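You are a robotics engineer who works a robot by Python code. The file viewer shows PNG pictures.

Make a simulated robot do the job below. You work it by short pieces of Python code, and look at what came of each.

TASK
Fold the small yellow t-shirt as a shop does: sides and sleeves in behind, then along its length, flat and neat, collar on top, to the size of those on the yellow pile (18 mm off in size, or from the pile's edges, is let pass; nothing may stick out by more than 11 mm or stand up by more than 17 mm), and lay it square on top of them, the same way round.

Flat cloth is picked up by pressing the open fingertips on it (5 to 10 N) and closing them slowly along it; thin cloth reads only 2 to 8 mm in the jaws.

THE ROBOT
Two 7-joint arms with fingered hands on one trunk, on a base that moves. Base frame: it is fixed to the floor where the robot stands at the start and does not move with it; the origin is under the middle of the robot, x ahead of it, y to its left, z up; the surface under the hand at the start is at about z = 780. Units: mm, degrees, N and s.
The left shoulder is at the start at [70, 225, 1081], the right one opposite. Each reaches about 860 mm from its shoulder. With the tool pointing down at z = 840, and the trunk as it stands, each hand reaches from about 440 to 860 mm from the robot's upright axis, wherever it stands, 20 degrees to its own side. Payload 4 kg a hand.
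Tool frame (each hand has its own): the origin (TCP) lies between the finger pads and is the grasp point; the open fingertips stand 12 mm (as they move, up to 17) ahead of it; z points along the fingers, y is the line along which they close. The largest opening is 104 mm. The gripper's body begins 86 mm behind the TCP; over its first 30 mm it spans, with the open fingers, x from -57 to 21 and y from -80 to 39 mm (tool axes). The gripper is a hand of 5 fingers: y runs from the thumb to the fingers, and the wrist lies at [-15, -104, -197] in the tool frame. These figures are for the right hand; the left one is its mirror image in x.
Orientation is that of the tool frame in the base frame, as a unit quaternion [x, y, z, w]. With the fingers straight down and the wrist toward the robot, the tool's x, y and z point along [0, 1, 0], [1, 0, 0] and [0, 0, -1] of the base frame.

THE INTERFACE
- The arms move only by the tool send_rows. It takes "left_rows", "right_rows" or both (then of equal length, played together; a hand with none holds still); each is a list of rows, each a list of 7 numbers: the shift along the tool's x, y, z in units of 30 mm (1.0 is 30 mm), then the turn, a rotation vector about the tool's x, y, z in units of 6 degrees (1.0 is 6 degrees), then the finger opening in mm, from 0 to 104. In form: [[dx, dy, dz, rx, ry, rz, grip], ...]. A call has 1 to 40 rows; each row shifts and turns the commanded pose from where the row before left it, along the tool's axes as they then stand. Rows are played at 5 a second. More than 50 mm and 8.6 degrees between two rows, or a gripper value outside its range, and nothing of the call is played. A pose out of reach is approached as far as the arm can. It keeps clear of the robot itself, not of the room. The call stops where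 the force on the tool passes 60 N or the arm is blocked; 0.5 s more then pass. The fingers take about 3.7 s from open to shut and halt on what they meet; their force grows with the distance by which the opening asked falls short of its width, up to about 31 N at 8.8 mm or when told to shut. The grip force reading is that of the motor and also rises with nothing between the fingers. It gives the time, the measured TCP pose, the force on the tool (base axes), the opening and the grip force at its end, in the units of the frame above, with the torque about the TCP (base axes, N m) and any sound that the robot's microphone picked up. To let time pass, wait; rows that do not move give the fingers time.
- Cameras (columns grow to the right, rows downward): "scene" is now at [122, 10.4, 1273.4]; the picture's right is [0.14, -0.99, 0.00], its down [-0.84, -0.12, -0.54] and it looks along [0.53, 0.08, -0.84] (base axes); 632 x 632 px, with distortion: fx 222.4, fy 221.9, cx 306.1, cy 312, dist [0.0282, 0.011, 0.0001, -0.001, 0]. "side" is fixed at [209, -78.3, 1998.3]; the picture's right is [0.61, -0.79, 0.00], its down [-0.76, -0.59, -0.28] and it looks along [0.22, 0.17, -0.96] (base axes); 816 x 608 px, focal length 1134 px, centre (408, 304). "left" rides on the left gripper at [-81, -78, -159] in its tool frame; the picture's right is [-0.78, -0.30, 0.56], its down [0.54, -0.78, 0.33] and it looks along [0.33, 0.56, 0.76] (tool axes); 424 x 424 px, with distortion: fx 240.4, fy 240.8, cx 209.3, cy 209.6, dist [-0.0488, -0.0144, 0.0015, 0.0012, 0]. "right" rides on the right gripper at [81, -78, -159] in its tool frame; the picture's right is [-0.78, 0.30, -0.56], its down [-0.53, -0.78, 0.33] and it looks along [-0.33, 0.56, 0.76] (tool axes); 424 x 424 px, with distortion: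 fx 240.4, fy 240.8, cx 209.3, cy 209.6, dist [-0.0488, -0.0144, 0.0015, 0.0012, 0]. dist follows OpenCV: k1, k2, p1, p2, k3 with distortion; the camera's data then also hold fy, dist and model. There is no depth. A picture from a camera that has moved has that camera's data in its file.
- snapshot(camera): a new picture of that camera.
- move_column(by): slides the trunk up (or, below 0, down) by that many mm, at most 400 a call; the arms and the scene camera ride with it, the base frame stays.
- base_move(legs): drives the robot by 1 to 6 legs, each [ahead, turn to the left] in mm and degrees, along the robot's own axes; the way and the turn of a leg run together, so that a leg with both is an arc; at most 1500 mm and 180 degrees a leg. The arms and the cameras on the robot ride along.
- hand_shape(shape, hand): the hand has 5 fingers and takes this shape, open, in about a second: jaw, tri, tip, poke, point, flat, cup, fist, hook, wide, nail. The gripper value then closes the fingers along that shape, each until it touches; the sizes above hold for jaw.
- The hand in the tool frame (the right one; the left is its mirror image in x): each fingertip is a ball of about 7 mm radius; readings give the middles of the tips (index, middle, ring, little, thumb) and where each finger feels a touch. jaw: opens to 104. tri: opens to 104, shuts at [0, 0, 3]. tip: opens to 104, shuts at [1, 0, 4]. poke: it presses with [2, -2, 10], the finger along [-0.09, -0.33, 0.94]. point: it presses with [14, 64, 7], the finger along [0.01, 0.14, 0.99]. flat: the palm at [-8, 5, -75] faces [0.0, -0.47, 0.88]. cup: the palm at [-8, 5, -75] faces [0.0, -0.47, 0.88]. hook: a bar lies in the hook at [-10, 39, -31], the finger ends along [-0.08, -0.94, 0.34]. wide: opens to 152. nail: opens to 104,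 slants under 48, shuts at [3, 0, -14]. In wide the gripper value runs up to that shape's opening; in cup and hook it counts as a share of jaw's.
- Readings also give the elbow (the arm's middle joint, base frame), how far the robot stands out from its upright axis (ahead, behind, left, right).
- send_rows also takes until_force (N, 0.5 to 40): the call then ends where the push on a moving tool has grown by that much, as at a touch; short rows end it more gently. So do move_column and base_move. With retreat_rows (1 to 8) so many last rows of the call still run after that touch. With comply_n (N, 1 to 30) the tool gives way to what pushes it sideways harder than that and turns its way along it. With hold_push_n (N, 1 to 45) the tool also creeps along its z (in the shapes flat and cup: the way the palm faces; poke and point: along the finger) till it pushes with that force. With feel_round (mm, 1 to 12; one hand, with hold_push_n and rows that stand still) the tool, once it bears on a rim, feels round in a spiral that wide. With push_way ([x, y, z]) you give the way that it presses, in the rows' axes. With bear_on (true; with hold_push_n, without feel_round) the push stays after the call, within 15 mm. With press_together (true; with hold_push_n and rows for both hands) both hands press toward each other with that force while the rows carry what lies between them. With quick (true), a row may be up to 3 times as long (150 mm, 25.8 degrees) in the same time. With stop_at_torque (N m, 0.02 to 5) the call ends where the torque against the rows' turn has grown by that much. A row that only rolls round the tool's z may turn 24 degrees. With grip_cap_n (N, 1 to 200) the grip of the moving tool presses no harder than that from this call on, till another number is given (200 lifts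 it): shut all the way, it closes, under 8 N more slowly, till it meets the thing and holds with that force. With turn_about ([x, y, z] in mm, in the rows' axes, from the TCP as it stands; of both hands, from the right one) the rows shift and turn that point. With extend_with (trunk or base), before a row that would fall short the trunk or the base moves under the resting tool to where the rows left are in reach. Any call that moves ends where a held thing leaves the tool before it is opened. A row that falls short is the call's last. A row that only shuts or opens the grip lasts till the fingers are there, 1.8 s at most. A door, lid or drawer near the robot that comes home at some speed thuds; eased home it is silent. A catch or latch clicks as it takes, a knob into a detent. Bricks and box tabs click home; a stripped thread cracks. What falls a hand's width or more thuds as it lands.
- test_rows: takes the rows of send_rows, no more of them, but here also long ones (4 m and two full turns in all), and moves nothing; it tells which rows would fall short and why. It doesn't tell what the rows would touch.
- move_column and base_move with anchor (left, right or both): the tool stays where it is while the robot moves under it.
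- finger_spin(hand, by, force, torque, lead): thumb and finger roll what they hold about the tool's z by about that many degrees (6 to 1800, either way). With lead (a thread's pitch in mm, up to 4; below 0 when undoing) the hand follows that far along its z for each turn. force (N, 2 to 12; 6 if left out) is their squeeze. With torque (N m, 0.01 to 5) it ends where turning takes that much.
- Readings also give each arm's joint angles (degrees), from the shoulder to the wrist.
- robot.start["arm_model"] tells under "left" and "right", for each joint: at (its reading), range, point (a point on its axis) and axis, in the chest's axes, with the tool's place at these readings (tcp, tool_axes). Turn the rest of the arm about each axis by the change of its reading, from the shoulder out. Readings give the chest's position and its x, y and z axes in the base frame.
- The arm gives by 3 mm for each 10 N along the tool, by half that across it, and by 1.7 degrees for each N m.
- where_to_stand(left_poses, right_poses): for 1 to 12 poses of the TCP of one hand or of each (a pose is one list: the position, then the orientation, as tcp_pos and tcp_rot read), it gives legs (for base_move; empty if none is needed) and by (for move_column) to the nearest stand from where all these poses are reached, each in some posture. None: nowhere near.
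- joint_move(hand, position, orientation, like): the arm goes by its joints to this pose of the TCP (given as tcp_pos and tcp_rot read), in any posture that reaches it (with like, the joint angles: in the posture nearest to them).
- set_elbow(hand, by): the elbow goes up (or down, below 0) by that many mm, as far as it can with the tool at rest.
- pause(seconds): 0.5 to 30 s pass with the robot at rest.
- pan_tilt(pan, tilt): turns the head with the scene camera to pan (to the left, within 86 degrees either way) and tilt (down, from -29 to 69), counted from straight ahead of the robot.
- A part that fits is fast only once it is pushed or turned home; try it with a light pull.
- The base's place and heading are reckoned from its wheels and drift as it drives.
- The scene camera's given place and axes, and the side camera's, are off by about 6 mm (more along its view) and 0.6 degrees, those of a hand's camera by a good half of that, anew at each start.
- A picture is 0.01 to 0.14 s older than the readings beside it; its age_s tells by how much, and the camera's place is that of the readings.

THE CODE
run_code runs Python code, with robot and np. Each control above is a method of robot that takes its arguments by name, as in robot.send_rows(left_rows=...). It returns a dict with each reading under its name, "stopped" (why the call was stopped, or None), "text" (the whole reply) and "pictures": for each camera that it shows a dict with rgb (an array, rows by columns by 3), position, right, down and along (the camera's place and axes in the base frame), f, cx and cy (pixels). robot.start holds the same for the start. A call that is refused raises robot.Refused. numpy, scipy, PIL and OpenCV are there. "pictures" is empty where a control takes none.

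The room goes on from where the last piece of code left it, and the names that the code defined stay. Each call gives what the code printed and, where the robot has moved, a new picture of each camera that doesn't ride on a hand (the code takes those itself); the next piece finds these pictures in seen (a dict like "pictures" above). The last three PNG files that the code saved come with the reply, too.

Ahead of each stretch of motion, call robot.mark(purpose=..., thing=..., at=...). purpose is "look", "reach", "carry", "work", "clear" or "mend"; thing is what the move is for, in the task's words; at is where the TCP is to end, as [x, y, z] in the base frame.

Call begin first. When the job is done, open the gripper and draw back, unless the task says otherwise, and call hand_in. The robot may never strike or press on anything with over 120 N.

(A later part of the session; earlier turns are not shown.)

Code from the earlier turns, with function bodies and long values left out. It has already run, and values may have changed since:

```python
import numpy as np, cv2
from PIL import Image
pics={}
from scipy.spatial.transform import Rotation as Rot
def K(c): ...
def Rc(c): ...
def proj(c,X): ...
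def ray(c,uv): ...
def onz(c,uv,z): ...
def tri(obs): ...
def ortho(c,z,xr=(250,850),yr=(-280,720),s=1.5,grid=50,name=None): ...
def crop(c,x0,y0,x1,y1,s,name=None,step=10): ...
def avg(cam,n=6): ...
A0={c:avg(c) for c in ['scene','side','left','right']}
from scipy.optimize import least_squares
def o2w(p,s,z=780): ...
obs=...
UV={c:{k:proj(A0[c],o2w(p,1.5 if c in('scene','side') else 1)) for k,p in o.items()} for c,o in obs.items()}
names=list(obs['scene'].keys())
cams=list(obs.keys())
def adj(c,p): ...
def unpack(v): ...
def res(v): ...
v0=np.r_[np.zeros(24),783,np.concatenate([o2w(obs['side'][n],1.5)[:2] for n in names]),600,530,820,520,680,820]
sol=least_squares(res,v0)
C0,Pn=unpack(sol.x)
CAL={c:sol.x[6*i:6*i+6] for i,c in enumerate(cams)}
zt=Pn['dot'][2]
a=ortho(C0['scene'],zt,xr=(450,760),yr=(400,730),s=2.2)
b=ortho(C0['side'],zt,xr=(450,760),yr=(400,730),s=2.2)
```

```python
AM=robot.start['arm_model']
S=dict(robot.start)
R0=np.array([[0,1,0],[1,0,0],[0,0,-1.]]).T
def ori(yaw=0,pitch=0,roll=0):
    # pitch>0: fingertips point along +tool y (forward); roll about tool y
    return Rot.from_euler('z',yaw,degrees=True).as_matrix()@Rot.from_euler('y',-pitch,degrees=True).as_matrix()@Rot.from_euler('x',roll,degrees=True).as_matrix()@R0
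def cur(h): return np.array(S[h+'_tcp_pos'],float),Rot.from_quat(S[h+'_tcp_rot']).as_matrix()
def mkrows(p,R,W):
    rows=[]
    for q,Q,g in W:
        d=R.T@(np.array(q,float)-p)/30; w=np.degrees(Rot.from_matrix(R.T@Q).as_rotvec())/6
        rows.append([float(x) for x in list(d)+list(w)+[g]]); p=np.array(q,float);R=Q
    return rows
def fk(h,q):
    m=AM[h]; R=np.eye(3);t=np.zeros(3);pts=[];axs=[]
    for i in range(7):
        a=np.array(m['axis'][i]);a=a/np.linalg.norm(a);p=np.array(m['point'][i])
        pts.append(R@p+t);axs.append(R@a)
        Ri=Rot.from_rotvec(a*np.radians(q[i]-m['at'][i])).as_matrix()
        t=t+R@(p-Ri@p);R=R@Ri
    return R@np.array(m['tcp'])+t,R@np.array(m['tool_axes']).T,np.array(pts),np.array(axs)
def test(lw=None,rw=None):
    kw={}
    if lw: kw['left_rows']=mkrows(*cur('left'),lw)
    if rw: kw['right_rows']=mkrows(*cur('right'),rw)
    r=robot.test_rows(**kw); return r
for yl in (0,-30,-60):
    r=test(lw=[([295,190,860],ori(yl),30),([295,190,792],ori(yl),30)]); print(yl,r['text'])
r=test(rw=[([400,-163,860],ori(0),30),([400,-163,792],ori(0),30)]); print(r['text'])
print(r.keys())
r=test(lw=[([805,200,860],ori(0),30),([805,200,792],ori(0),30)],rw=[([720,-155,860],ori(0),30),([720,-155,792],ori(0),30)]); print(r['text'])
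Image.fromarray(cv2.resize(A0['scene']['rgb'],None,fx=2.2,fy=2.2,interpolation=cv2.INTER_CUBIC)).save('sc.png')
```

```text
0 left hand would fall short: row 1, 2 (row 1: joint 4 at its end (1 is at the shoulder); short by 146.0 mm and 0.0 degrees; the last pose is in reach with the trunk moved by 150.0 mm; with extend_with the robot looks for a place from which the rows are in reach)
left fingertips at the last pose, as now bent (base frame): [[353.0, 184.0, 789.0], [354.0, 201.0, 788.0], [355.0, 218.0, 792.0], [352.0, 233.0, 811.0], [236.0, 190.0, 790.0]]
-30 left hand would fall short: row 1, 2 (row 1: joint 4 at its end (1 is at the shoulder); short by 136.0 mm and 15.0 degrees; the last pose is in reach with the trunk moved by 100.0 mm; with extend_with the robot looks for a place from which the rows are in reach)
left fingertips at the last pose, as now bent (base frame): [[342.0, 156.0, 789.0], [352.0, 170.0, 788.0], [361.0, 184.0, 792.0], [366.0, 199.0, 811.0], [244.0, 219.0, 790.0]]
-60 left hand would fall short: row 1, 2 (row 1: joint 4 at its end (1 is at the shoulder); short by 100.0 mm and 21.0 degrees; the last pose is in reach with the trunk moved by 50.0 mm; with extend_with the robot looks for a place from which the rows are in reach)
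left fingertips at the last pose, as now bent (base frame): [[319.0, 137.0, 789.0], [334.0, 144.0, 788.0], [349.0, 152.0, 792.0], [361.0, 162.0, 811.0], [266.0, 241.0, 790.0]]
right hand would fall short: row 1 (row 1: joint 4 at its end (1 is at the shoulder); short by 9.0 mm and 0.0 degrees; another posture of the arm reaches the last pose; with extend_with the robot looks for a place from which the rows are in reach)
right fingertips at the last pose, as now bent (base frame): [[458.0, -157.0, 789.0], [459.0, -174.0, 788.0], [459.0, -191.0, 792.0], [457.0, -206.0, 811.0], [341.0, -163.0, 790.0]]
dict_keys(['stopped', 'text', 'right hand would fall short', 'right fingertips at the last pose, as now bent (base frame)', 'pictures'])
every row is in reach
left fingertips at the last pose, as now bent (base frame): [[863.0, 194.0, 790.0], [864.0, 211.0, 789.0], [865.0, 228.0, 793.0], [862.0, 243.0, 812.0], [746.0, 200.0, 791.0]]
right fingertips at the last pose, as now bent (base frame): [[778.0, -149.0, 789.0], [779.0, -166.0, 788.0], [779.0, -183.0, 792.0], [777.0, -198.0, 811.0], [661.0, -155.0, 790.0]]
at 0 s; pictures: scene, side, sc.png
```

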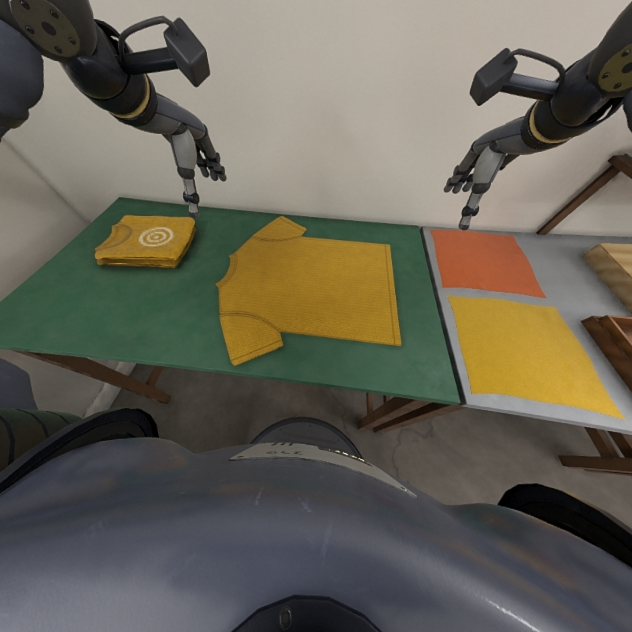

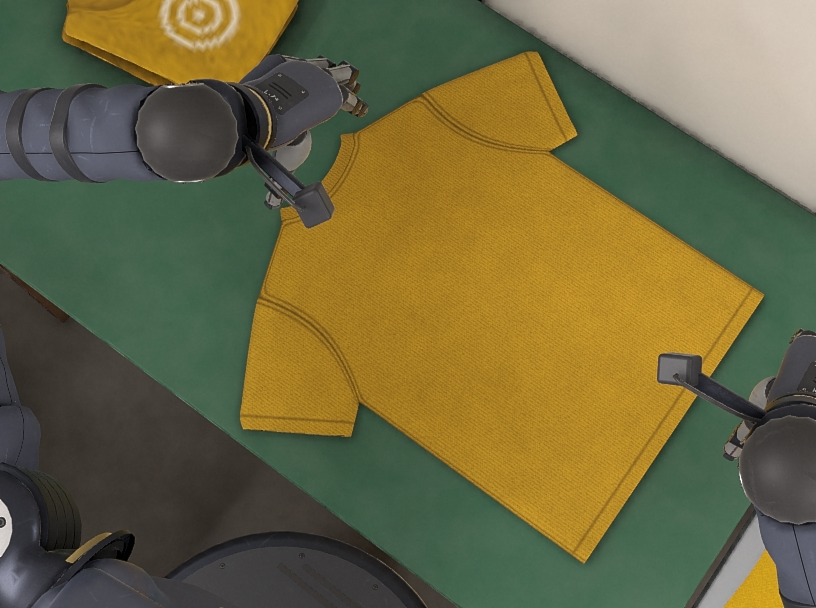

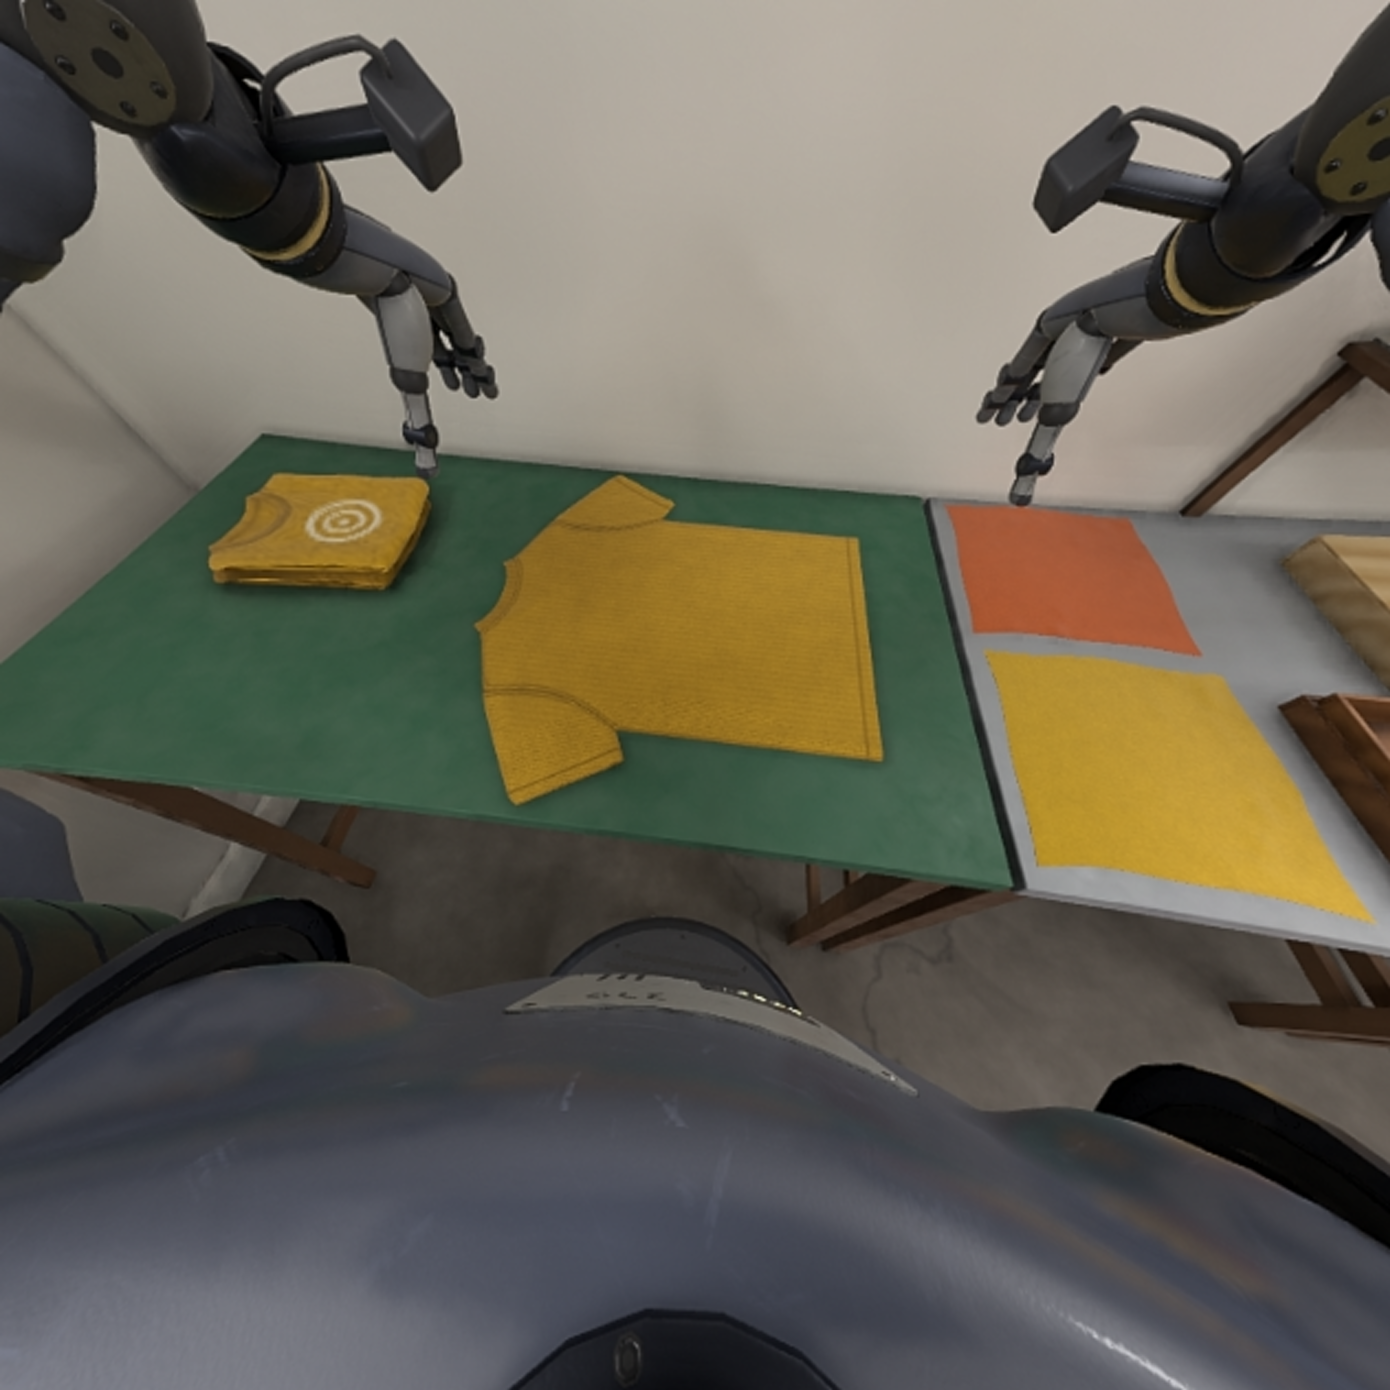

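```python
c=C0['scene']
for n,uv,z in [('tab far left',(262,435),780),('tab far right',(922,498),780),('tab near right',(1010,885),780),('tab near l',(20,765),780),('tab left edge',(0,662),780),('baseboard floor1',(235,895),0),('baseboard floor2',(295,805),0),('trestle foot',(372,882),0),('trestle foot2',(790,942),0)]:
    print(n,np.round(onz(c,(np.array(uv)+.5)/2.2-.5,z)))
for uv in [(10,312),(100,398),(190,483)]:
    d=ray(c,(np.array(uv)+.5)/2.2-.5); print(np.round(d,3),d[0]/d[1])
def ik(h,p,R,q0,chest=None,heading=0,iters=80,qn=None):
    if chest is None: chest=np.array(S['chest position'])
    Rh=Rot.from_euler('z',heading,degrees=True).as_matrix()
    p=Rh.T@(np.array(p,float)-chest);R=Rh.T@R
    rg=np.array(AM[h]['range'],float); mid=rg.mean(1); hw=(rg[:,1]-rg[:,0])/2
    q0=np.clip(np.array(q0,float),rg[:,0]+1e-3,rg[:,1]-1e-3)
    def f(q):
        t,Q,pts,ax=fk(h,q)
        return np.r_[(t-p),np.degrees(Rot.from_matrix(Q@R.T).as_rotvec())*3,0.02*(q-q0),1.5*((q-mid)/hw)**5]
    s=least_squares(f,q0,bounds=(rg[:,0],rg[:,1]),max_nfev=iters)
    t,Q,pts,ax=fk(h,s.x)
    return s.x,np.linalg.norm(s.fun[:3]),np.linalg.norm(s.fun[3:6])/3,(Rh@pts.T).T+chest
for dz in (150,200,250):
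  ch=np.array([0,0,1081+dz])
  print('trunk',dz)
  for h,p,o in [('left',[295,190,792],ori(0)),('left',[295,190,830],ori(0)),('left',[340,190,890],ori(0,-5)),('left',[450,190,930],ori(0,-15)),('left',[610,195,800],ori(0,-35)),('right',[400,-163,792],ori(0)),('right',[400,-163,840],ori(0)),('right',[510,-163,800],ori(0,-35)),('left',[805,200,792],ori(0)),('right',[720,-155,792],ori(0))]:
    q,e,er,pts=ik(h,p,o,AM[h]['at'],ch); print(' ',h,p,np.round(q),round(e,1),round(er,1),'elbow',np.round(pts[3]),'wr',np.round(pts[5]))
```

```text
tab far left [828. 810. 780.]
tab far right [ 851. -279.  780.]
tab near right [ 268. -290.  780.]
tab near l [244. 686. 780.]
tab left edge [353. 807. 780.]
baseboard floor1 [ 203. 1048.    0.]
baseboard floor2 [ 421. 1040.    0.]
trestle foot [269. 756.   0.]
trestle foot2 [ 287. -247.    0.]
[ 0.538  0.797 -0.274] 0.6754771093665043
[ 0.526  0.776 -0.348] 0.6779605267875508
[ 0.508  0.74  -0.441] 0.6859799216689494
trunk 150
  left [295, 190, 792] [ 33.  60. -97. 137. -10. -78.  96.] 0.0 0.0 elbow [ 167.  502. 1078.] wr [191. 205. 989.]
  left [295, 190, 830] [ 36.  62. -96. 144.  -6. -82.  94.] 0.0 0.0 elbow [ 170.  508. 1092.] wr [ 191.  205. 1027.]
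  left [340, 190, 890] [ 47.  62. -81. 144.  24. -84.  83.] 5.3 1.2 elbow [ 197.  507. 1115.] wr [ 262.  204. 1094.]
  left [450, 190, 930] [ 68.  55. -81. 123.  54. -81.  69.] 0.0 0.0 elbow [ 262.  483. 1157.] wr [ 400.  205. 1148.]
  left [610, 195, 800] [ 65.  20. -77.  46.  70. -74.  25.] 0.0 0.0 elbow [ 359.  321. 1102.] wr [ 638.  210. 1022.]
  right [400, -163, 792] [  91.   28. -147.  124. -164.   66.  -48.] 2.4 2.5 elbow [ 366. -372. 1221.] wr [ 303. -170.  994.]
  right [400, -163, 840] [  81.   47. -125.  131. -164.   73.  -71.] 0.2 0.2 elbow [ 304. -453. 1181.] wr [ 296. -178. 1038.]
  right [510, -163, 800] [  61.   33.  -82.   80. -114.   76. -132.] 0.0 0.0 elbow [ 322. -389. 1095.] wr [ 538. -178. 1022.]
  left [805, 200, 792] [ 67.   2. -72.   7.  62. -27.  11.] 21.6 5.3 elbow [ 375.  220. 1105.] wr [663. 214. 987.]
  right [720, -155, 792] [  65.   18.  -88.   49. -133.   42. -130.] 0.0 0.0 elbow [ 360. -310. 1098.] wr [ 616. -170.  989.]
trunk 200
  left [295, 190, 792] [ 29.  57. -98. 128. -15. -73.  99.] 0.0 0.0 elbow [ 164.  491. 1108.] wr [191. 205. 989.]
  left [295, 190, 830] [ 32.  60. -97. 135. -12. -76.  97.] 0.0 0.0 elbow [ 166.  499. 1123.] wr [ 191.  205. 1027.]
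  left [340, 190, 890] [ 45.  61. -90. 139.  13. -78.  87.] 0.0 0.0 elbow [ 195.  504. 1156.] wr [ 253.  205. 1096.]
  left [450, 190, 930] [ 62.  54. -82. 120.  47. -76.  69.] 0.0 0.0 elbow [ 258.  479. 1183.] wr [ 400.  205. 1148.]
  left [610, 195, 800] [ 62.  14. -76.  33.  69. -69.  20.] 0.0 0.0 elbow [ 358.  288. 1131.] wr [ 638.  210. 1022.]
  right [400, -163, 792] [  84.   25. -147.  115. -164.   64.  -47.] 4.4 4.9 elbow [ 372. -352. 1235.] wr [ 310. -161.  998.]
  right [400, -163, 840] [  91.   28. -147.  124. -164.   66.  -48.] 2.5 2.6 elbow [ 366. -372. 1269.] wr [ 303. -169. 1042.]
  right [510, -163, 800] [  57.   30.  -84.   73. -116.   71. -134.] 0.0 0.0 elbow [ 319. -374. 1123.] wr [ 538. -178. 1022.]
  left [805, 200, 792] [ 62.   2. -80.   7.  65. -20.  16.] 37.8 7.6 elbow [ 365.  219. 1131.] wr [642. 214. 991.]
  right [720, -155, 792] [  62.   12.  -89.   36. -131.   34. -134.] 0.0 0.0 elbow [ 357. -276. 1126.] wr [ 616. -170.  989.]
trunk 250
  left [295, 190, 792] [ 26.  53. -98. 118. -19. -68. 102.] 0.0 0.0 elbow [ 162.  477. 1137.] wr [191. 205. 989.]
  left [295, 190, 830] [ 28.  56. -98. 126. -16. -71. 100.] 0.0 0.0 elbow [ 163.  488. 1153.] wr [ 191.  205. 1027.]
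  left [340, 190, 890] [ 39.  58. -92. 132.   6. -73.  89.] 0.0 0.0 elbow [ 189.  496. 1184.] wr [ 253.  205. 1096.]
  left [450, 190, 930] [ 56.  52. -84. 115.  41. -72.  70.] 0.0 0.0 elbow [ 253.  472. 1210.] wr [ 400.  205. 1148.]
  left [610, 195, 800] [ 60.   3. -72.   8.  68. -60.   6.] 2.3 0.9 elbow [ 359.  220. 1171.] wr [ 632.  210. 1023.]
  right [400, -163, 792] [  78.   21. -147.  106. -164.   62.  -46.] 5.8 6.7 elbow [ 371. -333. 1248.] wr [ 315. -155. 1000.]
  right [400, -163, 840] [  84.   24. -147.  115. -164.   64.  -47.] 4.5 4.9 elbow [ 372. -351. 1283.] wr [ 310. -161. 1046.]
  right [510, -163, 800] [  54.   26.  -84.   64. -117.   65. -137.] 0.0 0.0 elbow [ 316. -353. 1152.] wr [ 538. -178. 1022.]
  left [805, 200, 792] [ 58.   2. -80.   7.  58. -14.  24.] 59.1 9.5 elbow [ 353.  219. 1160.] wr [ 619.  213. 1000.]
  right [720, -155, 792] [  57.   -1.  -84.    8. -119.   22. -155.] 3.6 0.8 elbow [ 348. -200. 1155.] wr [ 610. -170.  990.]
at 0 s; pictures: none, as the robot has not moved
```

```python
def chain(h,poses,q0,dz=0,base=(0,0,0),verbose=True,sub=3):
    ch=np.array([base[0],base[1],1081+dz]); q=np.array(q0,float); out=[]; prev=None
    for p,o in poses:
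        p=np.array(p,float)
        if prev is not None:
            for t in np.linspace(0,1,sub+1)[1:-1]:
                Rm=Rot.from_rotvec(t*Rot.from_matrix(o@prev[1].T).as_rotvec()).as_matrix()@prev[1]
                q,e,er,pts=ik(h,prev[0]+t*(p-prev[0]),Rm,q,ch,base[2],iters=15)
        q,e,er,pts=ik(h,p,o,q,ch,base[2],iters=30); prev=(p,o); out.append((q,e,er,pts))
        if verbose: print(' ',h[0],np.round(p),np.round(q),round(e,1),round(er,1),'el',np.round(pts[3]),'wr',np.round(pts[5]))
    return out
qR=AM['right']['at'];qRf=[89.7,48,-62.6,107.7,66.5,-95.3,52.7];qL=AM['left']['at']
print(fk('right',qRf)[0],fk('right',qR)[0])
for y in (0,15,30):
    print('yaw',y); chain('right',[([400,-163,792],ori(y)),([410,-163,840],ori(y))],qR,170)
print('hem fold')
for q0 in (qR,qRf):
  for x in (480,635):
    print('right',x); chain('right',[([600,-160,850],ori(0)),([x,-160,795],ori(90)),([x,-100,940],ori(90,-10)),([x,70,1010],ori(90,-15)),([x,290,810],ori(90,-30))],q0,50)
for x in (480,635):
    print('left',x); chain('left',[([550,200,850],ori(0)),([x,-160,795],ori(-90)),([x,-100,940],ori(-90,10)),([x,70,1010],ori(-90,20)),([x,290,810],ori(-90,40))],qL,50)
```

```text
[ 557.53410783 -208.73315826  -51.418318  ] [ 557.4 -208.2  -51.3]
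yaw 0
  r [ 400. -163.  792.] [  89.   27. -147.  121. -164.   65.  -47.] 3.3 3.5 el [ 369. -364. 1227.] wr [ 306. -166.  996.]
  r [ 410. -163.  840.] [  92.   35. -142.  127. -164.   67.  -55.] 0.5 0.6 el [ 347. -406. 1244.] wr [ 307. -176. 1039.]
yaw 15
  r [ 400. -163.  792.] [   3.   42.  -39.  120. -164.   62. -144.] 3.3 3.6 el [  98. -437.  999.] wr [ 316. -215.  994.]
  r [ 410. -163.  840.] [  24.   53.  -60.  126. -164.   66. -125.] 0.5 0.5 el [ 165. -477. 1059.] wr [ 315. -205. 1038.]
yaw 30
  r [ 400. -163.  792.] [  31.   56.  -75.  119. -163.   47. -131.] 0.0 0.0 el [ 177. -489. 1083.] wr [ 317. -228.  989.]
  r [ 410. -163.  840.] [  31.   58.  -68.  124. -155.   53. -137.] 0.0 0.0 el [ 176. -494. 1091.] wr [ 327. -228. 1037.]
hem fold
right 480
  r [ 600. -160.  850.] [  72.   42.  -81.  101. -136.   71. -116.] 0.0 0.0 el [ 318. -430. 1054.] wr [ 496. -175. 1047.]
  r [ 480. -160.  795.] [ 110.   41. -147.  115. -119.    7. -172.] 19.5 17.1 el [ 317. -432. 1205.] wr [ 420. -240.  984.]
  r [ 480. -100.  940.] [ 137.   25. -147.  123.  -92.   15. -172.] 23.0 20.2 el [ 290. -354. 1341.] wr [ 404. -157. 1130.]
  r [ 480.   70. 1010.] [  99.   14.  -85.   98.  -90.   74. -172.] 19.4 15.2 el [ 391. -284. 1185.] wr [ 438.   21. 1223.]
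  r [480. 290. 810.] [  85.  -23. -104.   59. -102.   56. -172.] 36.1 20.9 el [ 364.  -78. 1099.] wr [ 422.  219. 1029.]
right 635
  r [ 600. -160.  850.] [  72.   42.  -81.  101. -136.   71. -116.] 0.0 0.0 el [ 318. -430. 1054.] wr [ 496. -175. 1047.]
  r [ 635. -160.  795.] [  94.   21. -147.   49. -164.  -56. -114.] 6.6 12.1 el [ 382. -334. 1134.] wr [ 639. -299.  963.]
  r [ 635. -100.  940.] [ 111.   18. -147.   60. -164.  -57. -101.] 13.5 23.3 el [ 372. -315. 1230.] wr [ 645. -235. 1105.]
  r [ 635.   70. 1010.] [ 119.   -4. -147.   53. -164.  -55.  -81.] 13.4 20.6 el [ 365. -191. 1276.] wr [ 630.  -49. 1198.]
  r [635. 290. 810.] [  95.  -23. -147.   42. -164.  -26.  -86.] 65.2 40.1 el [ 370.  -86. 1141.] wr [568. 105. 998.]
right 480
  r [ 600. -160.  850.] [ 68.  41. -76. 101.  42. -74.  62.] 0.0 0.0 el [ 315. -427. 1039.] wr [ 496. -175. 1047.]
  r [ 480. -160.  795.] [ 58.  51. -71.  98.  99. -62. -53.] 0.0 0.0 el [ 263. -469. 1018.] wr [ 495. -264.  992.]
  r [ 480. -100.  940.] [ 80.  40. -73. 103.  98. -78. -29.] 0.0 0.0 el [ 330. -425. 1091.] wr [ 495. -169. 1152.]
  r [ 480.   70. 1010.] [ 96.  11. -80.  85. 100. -80. -15.] 0.0 0.0 el [ 396. -268. 1166.] wr [ 495.   20. 1228.]
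  r [480. 290. 810.] [ 76. -23. -90.  50.  77. -65. -16.] 34.8 14.5 el [ 357.  -78. 1059.] wr [ 463.  213. 1032.]
right 635
  r [ 600. -160.  850.] [ 68.  41. -76. 101.  42. -74.  62.] 0.0 0.0 el [ 315. -427. 1039.] wr [ 496. -175. 1047.]
  r [ 635. -160.  795.] [ 66.  26. -64.  50. 100. -76. -76.] 0.0 0.0 el [ 353. -352. 1016.] wr [ 650. -264.  992.]
  r [ 635. -100.  940.] [ 84.  21. -73.  56.  99. -84. -55.] 0.0 0.0 el [ 385. -323. 1105.] wr [ 650. -169. 1152.]
  r [ 635.   70. 1010.] [ 98. -13. -80.  20. 103. -87. -55.] 0.1 0.0 el [ 384. -132. 1177.] wr [ 650.   20. 1228.]
  r [635. 290. 810.] [ 78. -23. -90.  32.  82. -51. -35.] 68.8 26.0 el [ 359.  -78. 1068.] wr [ 547.  166. 1027.]
left 480
  l [550. 200. 850.] [ 68.  52. -78. 113.  42. -72.  65.] 0.0 0.0 el [ 273.  473. 1052.] wr [ 446.  215. 1047.]
  l [ 480. -160.  795.] [ 66.   4. -82.  76.  80. -56. -24.] 0.0 0.0 el [ 373.  230. 1000.] wr [495. -56. 992.]
  l [ 480. -100.  940.] [ 73.  19. -70.  94.  90. -61. -22.] 0.0 0.0 el [ 375.  314. 1042.] wr [ 495.   37. 1116.]
  l [ 480.   70. 1010.] [ 65.  44. -52. 104. 112. -68. -39.] 0.0 0.0 el [ 299.  445. 1040.] wr [ 495.  236. 1160.]
  l [480. 290. 810.] [ 28.  50. -28.  66. 132. -90. -98.] 0.0 0.0 el [190. 471. 946.] wr [495. 497. 894.]
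left 635
  l [550. 200. 850.] [ 68.  52. -78. 113.  42. -72.  65.] 0.0 0.0 el [ 273.  473. 1052.] wr [ 446.  215. 1047.]
  l [ 635. -160.  795.] [ 75. -22. -69.   8.  97. -61. -73.] 7.3 2.9 el [ 360.   85. 1059.] wr [633. -49. 993.]
  l [ 635. -100.  940.] [ 80.   1. -67.  43. 105. -69. -56.] 0.0 0.0 el [ 397.  214. 1082.] wr [ 650.   37. 1116.]
  l [ 635.   70. 1010.] [ 77.  24. -55.  57. 113. -80. -61.] 0.0 0.0 el [ 372.  346. 1075.] wr [ 650.  236. 1160.]
  l [635. 290. 810.] [  65.   26.  -44.    7.  123. -100. -115.] 16.1 6.9 el [ 350.  359. 1018.] wr [613. 485. 912.]
at 0 s; pictures: none, as the robot has not moved
```

```python
for dz,tgt in [(170,[430,-165,900]),(170,[420,-165,870])]:
    ch=np.array([0,0,1081+dz])
    q1,e,er,pts=ik('right',tgt,ori(0),[50,55,-85,125,20,-80,80],ch); print(np.round(q1),e,er)
    for name,q0 in [('ride',np.array(qR)),('anchor',ik('right',[557.8,-208,1029],ori(0),qR,ch)[0])]:
        print(name,np.round(q0)); p0=fk('right',q0)[0]+ch
        for t in np.linspace(0,1,9):
            p,Q,pts,ax=fk('right',q0+t*(q1-q0)); p=p+ch
            d=np.array(tgt)-p0; s=np.clip((p-p0)@d/(d@d),0,1)
            print('  ',np.round(p),'off',round(np.linalg.norm(p-p0-s*d)),'cam',np.round(p+Q@[81,-78,-159]))
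```

```text
[ 52.  53. -83. 131.  22. -80.  81.] 0.006225797521371325 0.0012467415591487408
ride [  90.   48.  -63.  108. -113.   95. -127.]
   [ 557. -208. 1200.] off 0 cam [ 479. -127. 1359.]
   [ 523.  -91. 1179.] off 115 cam [ 488. -115. 1369.]
   [ 485.  -10. 1207.] off 206 cam [ 515. -136. 1353.]
   [ 483.   19. 1251.] off 244 cam [ 539. -165. 1283.]
   [ 520.    5. 1260.] off 225 cam [ 521. -173. 1181.]
   [ 564.  -32. 1208.] off 176 cam [ 455. -152. 1099.]
   [ 572.  -75. 1106.] off 131 cam [ 385. -116. 1071.]
   [ 525. -119.  991.] off 81 cam [ 351.  -88. 1073.]
   [ 430. -165.  900.] off 0 cam [ 352.  -84. 1059.]
anchor [  75.   53.  -76.  114. -130.   76. -119.]
   [ 558. -208. 1029.] off 0 cam [ 480. -127. 1188.]
   [ 507.  -90. 1032.] off 114 cam [ 483. -119. 1223.]
   [ 472.  -14. 1087.] off 211 cam [ 505. -147. 1225.]
   [ 479.   10. 1148.] off 260 cam [ 517. -180. 1173.]
   [ 516.   -9. 1171.] off 247 cam [ 488. -187. 1095.]
   [ 553.  -49. 1136.] off 191 cam [ 424. -162. 1042.]
   [ 555.  -92. 1058.] off 119 cam [ 364. -122. 1037.]
   [ 512. -130.  970.] off 60 cam [ 342.  -91. 1056.]
   [ 430. -165.  900.] off 0 cam [ 352.  -84. 1059.]
[ 48.  53. -85. 129.  16. -78.  83.] 0.004723359756567235 0.0012832601894141036
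ride [  90.   48.  -63.  108. -113.   95. -127.]
   [ 557. -208. 1200.] off 0 cam [ 479. -127. 1359.]
   [ 526.  -93. 1173.] off 111 cam [ 491. -115. 1363.]
   [ 490.  -13. 1193.] off 200 cam [ 520. -136. 1341.]
   [ 488.   18. 1229.] off 237 cam [ 543. -165. 1266.]
   [ 523.    6. 1232.] off 220 cam [ 521. -174. 1159.]
   [ 562.  -29. 1177.] off 176 cam [ 453. -154. 1075.]
   [ 566.  -73. 1075.] off 133 cam [ 379. -118. 1044.]
   [ 517. -118.  961.] off 82 cam [ 344.  -88. 1044.]
   [ 420. -165.  870.] off 0 cam [ 342.  -84. 1029.]
anchor [  75.   53.  -76.  114. -130.   76. -119.]
   [ 558. -208. 1029.] off 0 cam [ 480. -127. 1188.]
   [ 507.  -93. 1026.] off 112 cam [ 484. -120. 1217.]
   [ 473.  -16. 1072.] off 205 cam [ 506. -147. 1213.]
   [ 478.    9. 1127.] off 250 cam [ 517. -180. 1156.]
   [ 513.   -8. 1144.] off 235 cam [ 485. -188. 1075.]
   [ 546.  -46. 1106.] off 180 cam [ 418. -164. 1019.]
   [ 547.  -89. 1028.] off 115 cam [ 356. -123. 1011.]
   [ 502. -128.  940.] off 60 cam [ 332.  -91. 1028.]
   [ 420. -165.  870.] off 0 cam [ 342.  -84. 1029.]
at 0 s; pictures: none, as the robot has not moved
```

```python
KEYS=['tcp_pos','contact_force','opening','finger_force','joint angles']
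def upd(r,show=True):
    S.update({k:v for k,v in r.items() if k not in('pictures','text')})
    if show:
        print('t',r.get('clock'),'stopped:',r.get('stopped'),'chest',S['chest position'])
        for h in('left','right'): print('  ',h,*[S[h+'_'+k] for k in KEYS])
    return r
def quat(R): return [float(x) for x in Rot.from_matrix(R).as_quat()]
robot.mark(purpose='reach',thing='near sleeve and hem corner of the yellow t-shirt',at=[425,-163,880])
r=upd(robot.move_column(by=195,anchor='both'))
print(r['text'])
try:
    r=upd(robot.joint_move(hand='right',position=[425,-163,880],orientation=quat(ori(1)),like=[46,52,-85,126,16,-76,83]))
except robot.Refused as e: print('refused',e)
```

```text
t 3.4 stopped: None chest [0.0, 0.1, 1276.1]
   left [490.2, 244.3, 1046.2] [-1.3, -0.6, -0.8] 103.7 0.0 [70.2, 65.9, -74.0, 127.4, 49.8, -75.2, 63.7]
   right [557.9, -208.2, 1028.4] [0.2, 0.6, -0.3] 103.7 0.0 [68.3, 52.4, -72.3, 113.0, -133.7, 75.8, -119.5]
clock: 3.4
left_tcp_pos: [490.2, 244.3, 1046.2]
left_tcp_rot: [0.707, 0.707, -0.001, 0.0]
left_contact_force: [-1.3, -0.6, -0.8]
left_ft_torque: [-0.11, 0.02, 0.09]
left_opening: 103.7
left_finger_force: 0.0
left_shape: jaw
left_fingertips: [[-6.5, 57.3, 3.3], [11.1, 59.0, 3.6], [28.0, 60.1, 0.9], [42.5, 57.1, -18.8], [0.1, -59.2, 1.2]]
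left_joint angles: [70.2, 65.9, -74.0, 127.4, 49.8, -75.2, 63.7]
left_elbow: [215.0, 518.0, 1230.0]
right_tcp_pos: [557.9, -208.2, 1028.4]
right_tcp_rot: [0.707, 0.707, -0.001, -0.001]
right_contact_force: [0.2, 0.6, -0.3]
right_ft_torque: [-0.06, -0.05, -0.03]
right_opening: 103.7
right_finger_force: 0.0
right_shape: jaw
right_fingertips: [[7.1, 57.8, 3.5], [-10.0, 59.1, 4.5], [-27.9, 58.4, 0.0], [-43.3, 57.0, -19.0], [-0.8, -59.2, 2.2]]
right_joint angles: [68.3, 52.4, -72.3, 113.0, -133.7, 75.8, -119.5]
right_elbow: [273.0, -475.0, 1202.0]
trunk travel left (down, up): [-771.0, 169.0]
robot x, y, heading: [-0.2, -0.4, -0.2]
stands out: [630.0, 270.0, 590.0, 550.0]
chest position: [0.0, 0.1, 1276.1]
chest axes: [[1.0, 0.0, 0.0], [0.0, 1.0, 0.0], [0.0, 0.0, 1.0]]
head pan, tilt: [8.2, 57.6]
t 8.3 stopped: None chest [0.1, 0.1, 1276.2]
   left [490.3, 244.4, 1047.1] [-1.5, 1.4, 0.2] 103.7 0.1 [70.3, 65.9, -74.0, 127.5, 49.9, -75.2, 63.7]
   right [424.7, -162.3, 879.8] [0.3, 0.2, -0.5] 103.7 0.1 [46.8, 52.0, -84.7, 126.8, 14.4, -75.1, 82.3]
at 8 s; pictures: scene, side
```

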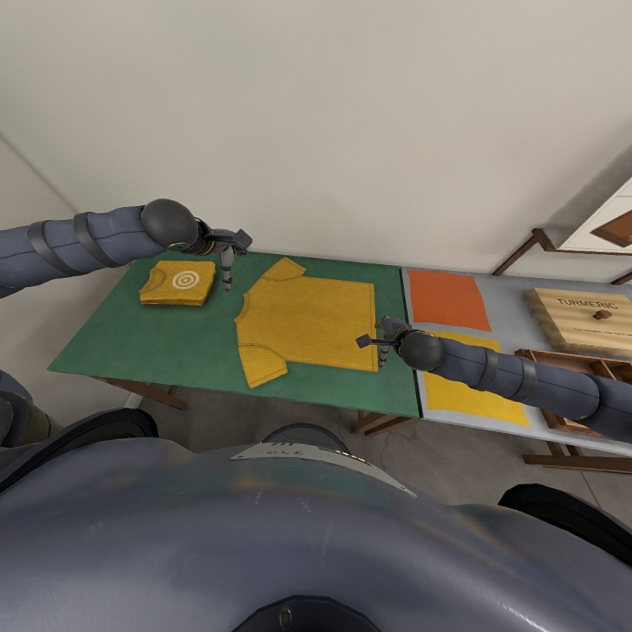

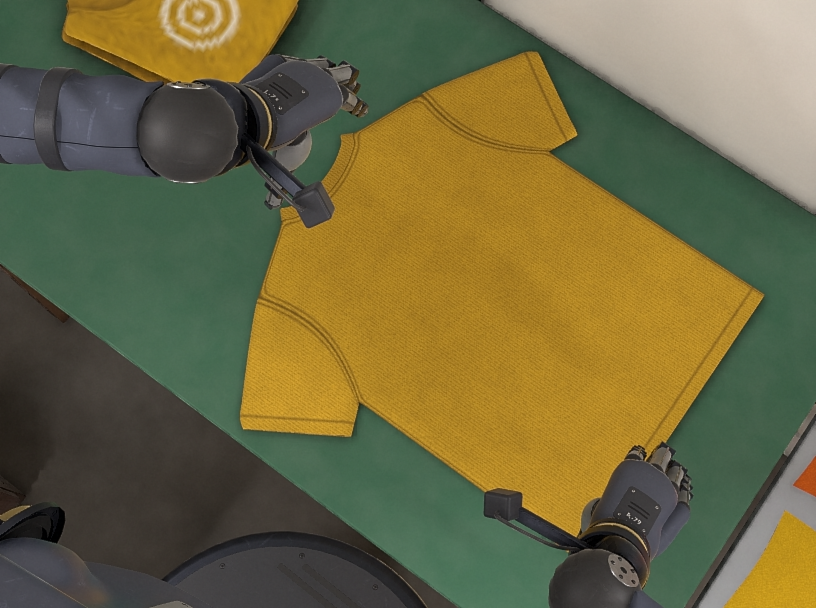

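```python
from scipy.interpolate import CubicSpline, PchipInterpolator
from scipy.spatial.transform import Slerp
CMD={h:cur(h) for h in('left','right')}
GR={'left':104,'right':104}
def ease(t,a=0.25):
    # trapezoid speed profile with soft ends
    t=np.asarray(t,float); v=1/(1-a)
    return np.where(t<a,v*t*t/(2*a),np.where(t>1-a,1-v*(1-t)**2/(2*a),v*(t-a/2)))
def path(h,wps,n,knots=None,a=0.25,start=None):
    p,R=start or cur(h); P=[p]+[np.array(w[0],float) for w in wps]; Rs=[R]+[w[1] for w in wps]; G=[GR[h]]+[w[2] for w in wps]
    if knots is None:
        d=[max(np.linalg.norm(P[i+1]-P[i]),4*np.degrees(Rot.from_matrix(Rs[i].T@Rs[i+1]).magnitude()),1e-3) for i in range(len(wps))]
        knots=np.r_[0,np.cumsum(d)]/sum(d)
    t=np.clip(ease(np.arange(1,n+1)/n,a) if a else np.arange(1,n+1)/n,0,1)
    pp=PchipInterpolator(knots,np.array(P))(t); RR=Slerp(knots,Rot.from_matrix(np.array(Rs)))(np.clip(t,0,knots[-1])).as_matrix(); gg=np.interp(t,knots,G)
    return [(pp[i],RR[i],float(gg[i])) for i in range(n)]
def go(lw=None,rw=None,check=True,show=True,**kw):
    a={}
    if lw: a['left_rows']=mkrows(*cur('left'),lw)
    if rw: a['right_rows']=mkrows(*cur('right'),rw)
    if check:
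        t=robot.test_rows(**a)
        if 'every row is in reach' not in t['text']:
            print(t['text']); raise RuntimeError('short')
    r=upd(robot.send_rows(**a,**kw),show)
    if lw: GR['left']=lw[-1][2]
    if rw: GR['right']=rw[-1][2]
    return r
def cal(name,c): return adj(c,CAL[name])
def snap(name,n=1): return cal(name,avg(name,n))
def tips(h):
    p,R=cur(h); return p+np.array(S[h+'_fingertips'])@R.T
def hands(name='hands.png',s=2):
    L=snap('left',3);Rr=snap('right',3)
    Image.fromarray(cv2.resize(np.hstack([L['rgb'],Rr['rgb']]),None,fx=s,fy=s,interpolation=cv2.INTER_CUBIC)).save(name); return L,Rr
B1={'scene':snap('scene',6)}
robot.mark(purpose='reach',thing='near sleeve and hem corner of the yellow t-shirt',at=[303,187,812])
lw=path('left',[([345,198,885],ori(1),45),([303,187,812],ori(1),32)],15)
rw=path('right',[([411,-164,838],ori(1),45),([406.5,-165,812],ori(1),32)],15,knots=[0,.75,1])
r=go(lw,rw)
print(S['left_fingertips'],S['right_fingertips'])
L,Rr=hands()
sd=snap('side',3)
a=ortho(B1['scene'],811,xr=(450,760),yr=(400,730),s=2.2);b=ortho(sd,811,xr=(450,760),yr=(400,730),s=2.2)
Image.fromarray(np.hstack([a,b])).save('pile.png')
```

```text
t 11.8 stopped: None chest [0.2, -0.0, 1276.0]
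   left [302.5, 187.9, 812.2] [-0.3, 1.3, 2.7] 31.1 0.0 [32.9, 57.6, -98.2, 132.2, -11.3, -76.1, 98.3]
   right [406.8, -165.7, 812.5] [0.7, 1.1, -0.3] 32.1 0.1 [40.1, 50.1, -88.8, 119.8, 4.1, -69.4, 86.7]
[[-6.1, 23.4, 4.0], [10.5, 22.6, 3.9], [27.0, 24.1, -0.2], [42.5, 26.1, -12.8], [-0.5, -23.8, 3.4]] [[6.0, 23.1, 3.6], [-10.7, 23.2, 3.6], [-26.9, 24.1, -0.2], [-43.3, 26.0, -11.9], [0.2, -23.4, 3.5]]
at 12 s; pictures: scene, side, hands.png, pile.png
```

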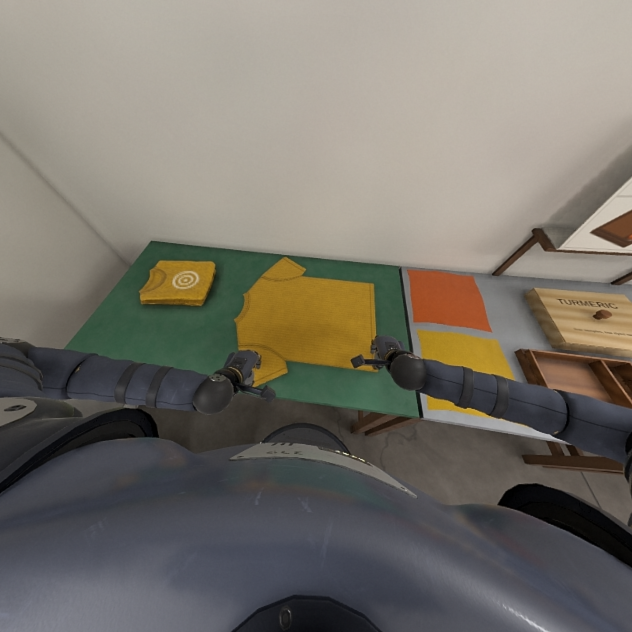

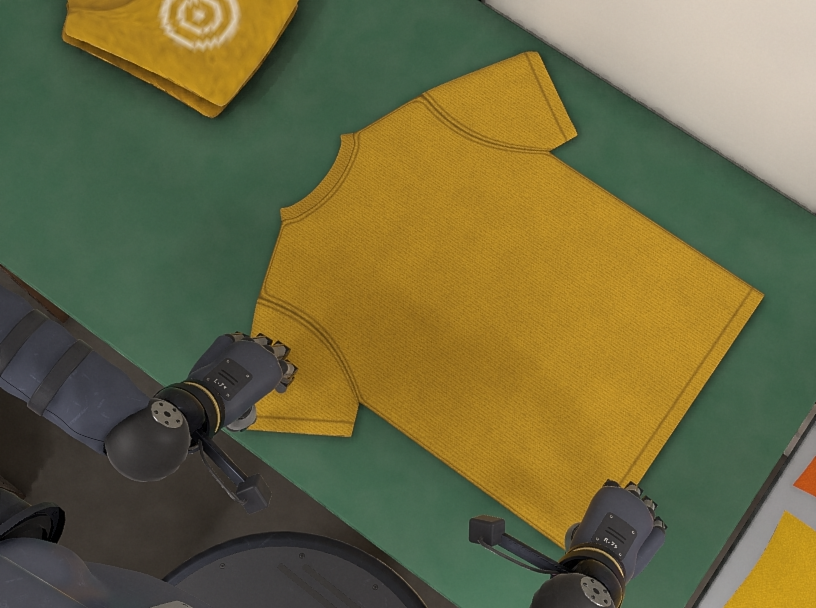

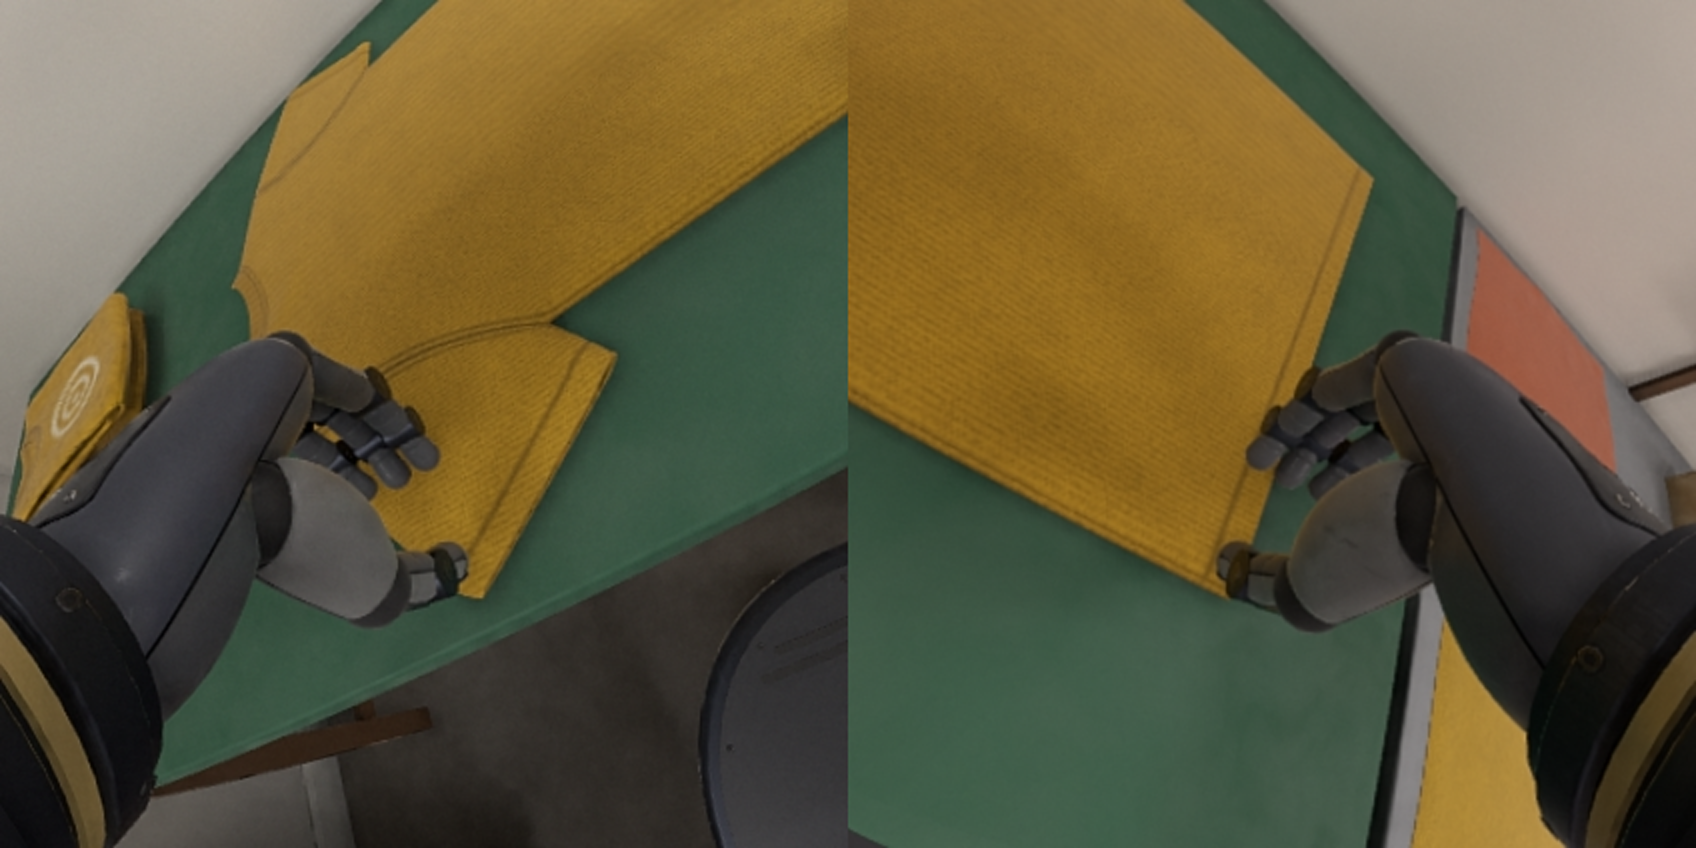

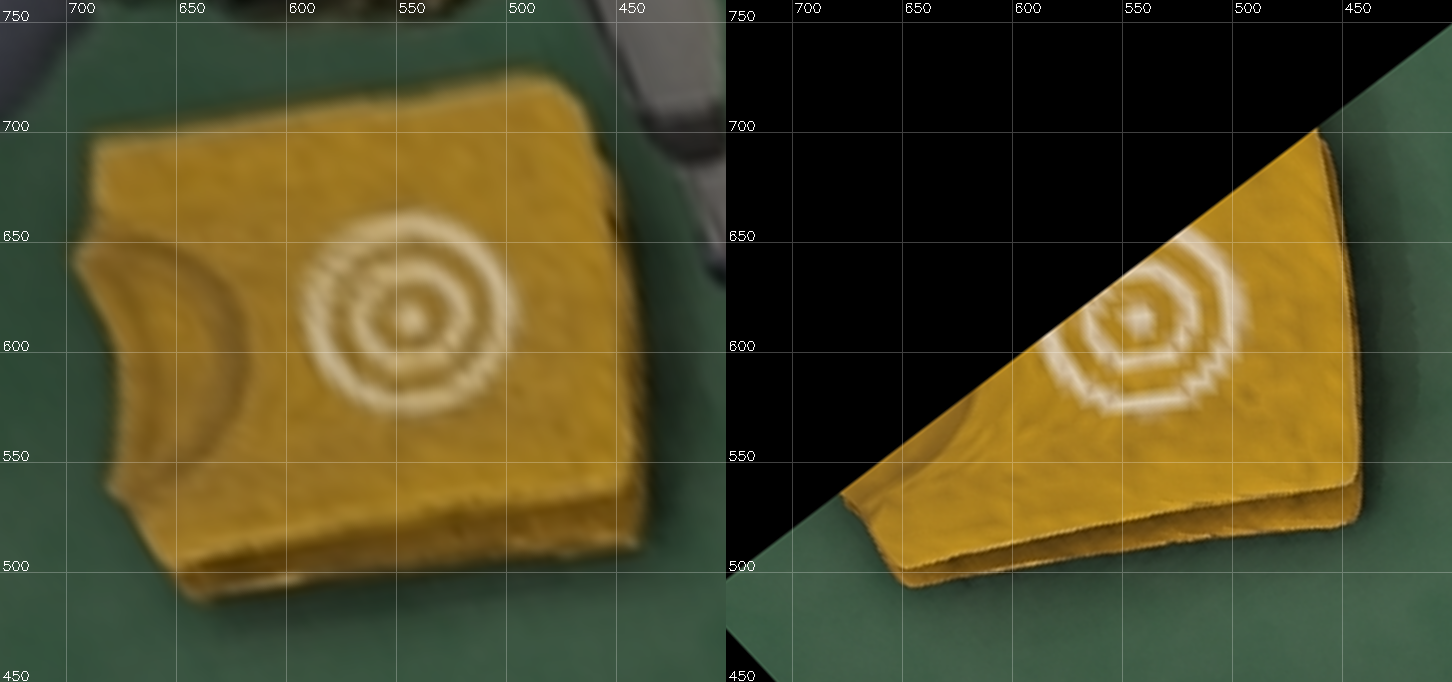

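```python
def mark_tips(im,h,xr,yr,s):
    for t in tips(h): cv2.circle(im,(int((yr[1]-t[1])*s),int((xr[1]-t[0])*s)),int(7*s),(255,0,0),1)
    return im
xr=(240,440);yr=(70,270);a=mark_tips(ortho(L,783,xr,yr,3.5,grid=20),'left',xr,yr,3.5)
xr=(320,520);yr=(-260,-60);b=mark_tips(ortho(Rr,783,xr,yr,3.5,grid=20),'right',xr,yr,3.5)
Image.fromarray(np.hstack([a,b])).save('o_h.png')
crop(L,0,130,90,270,8,'p1.png')
B1['left']=L;B1['side']=sd
```

```text
at 12 s; pictures: o_h.png, p1.png
```

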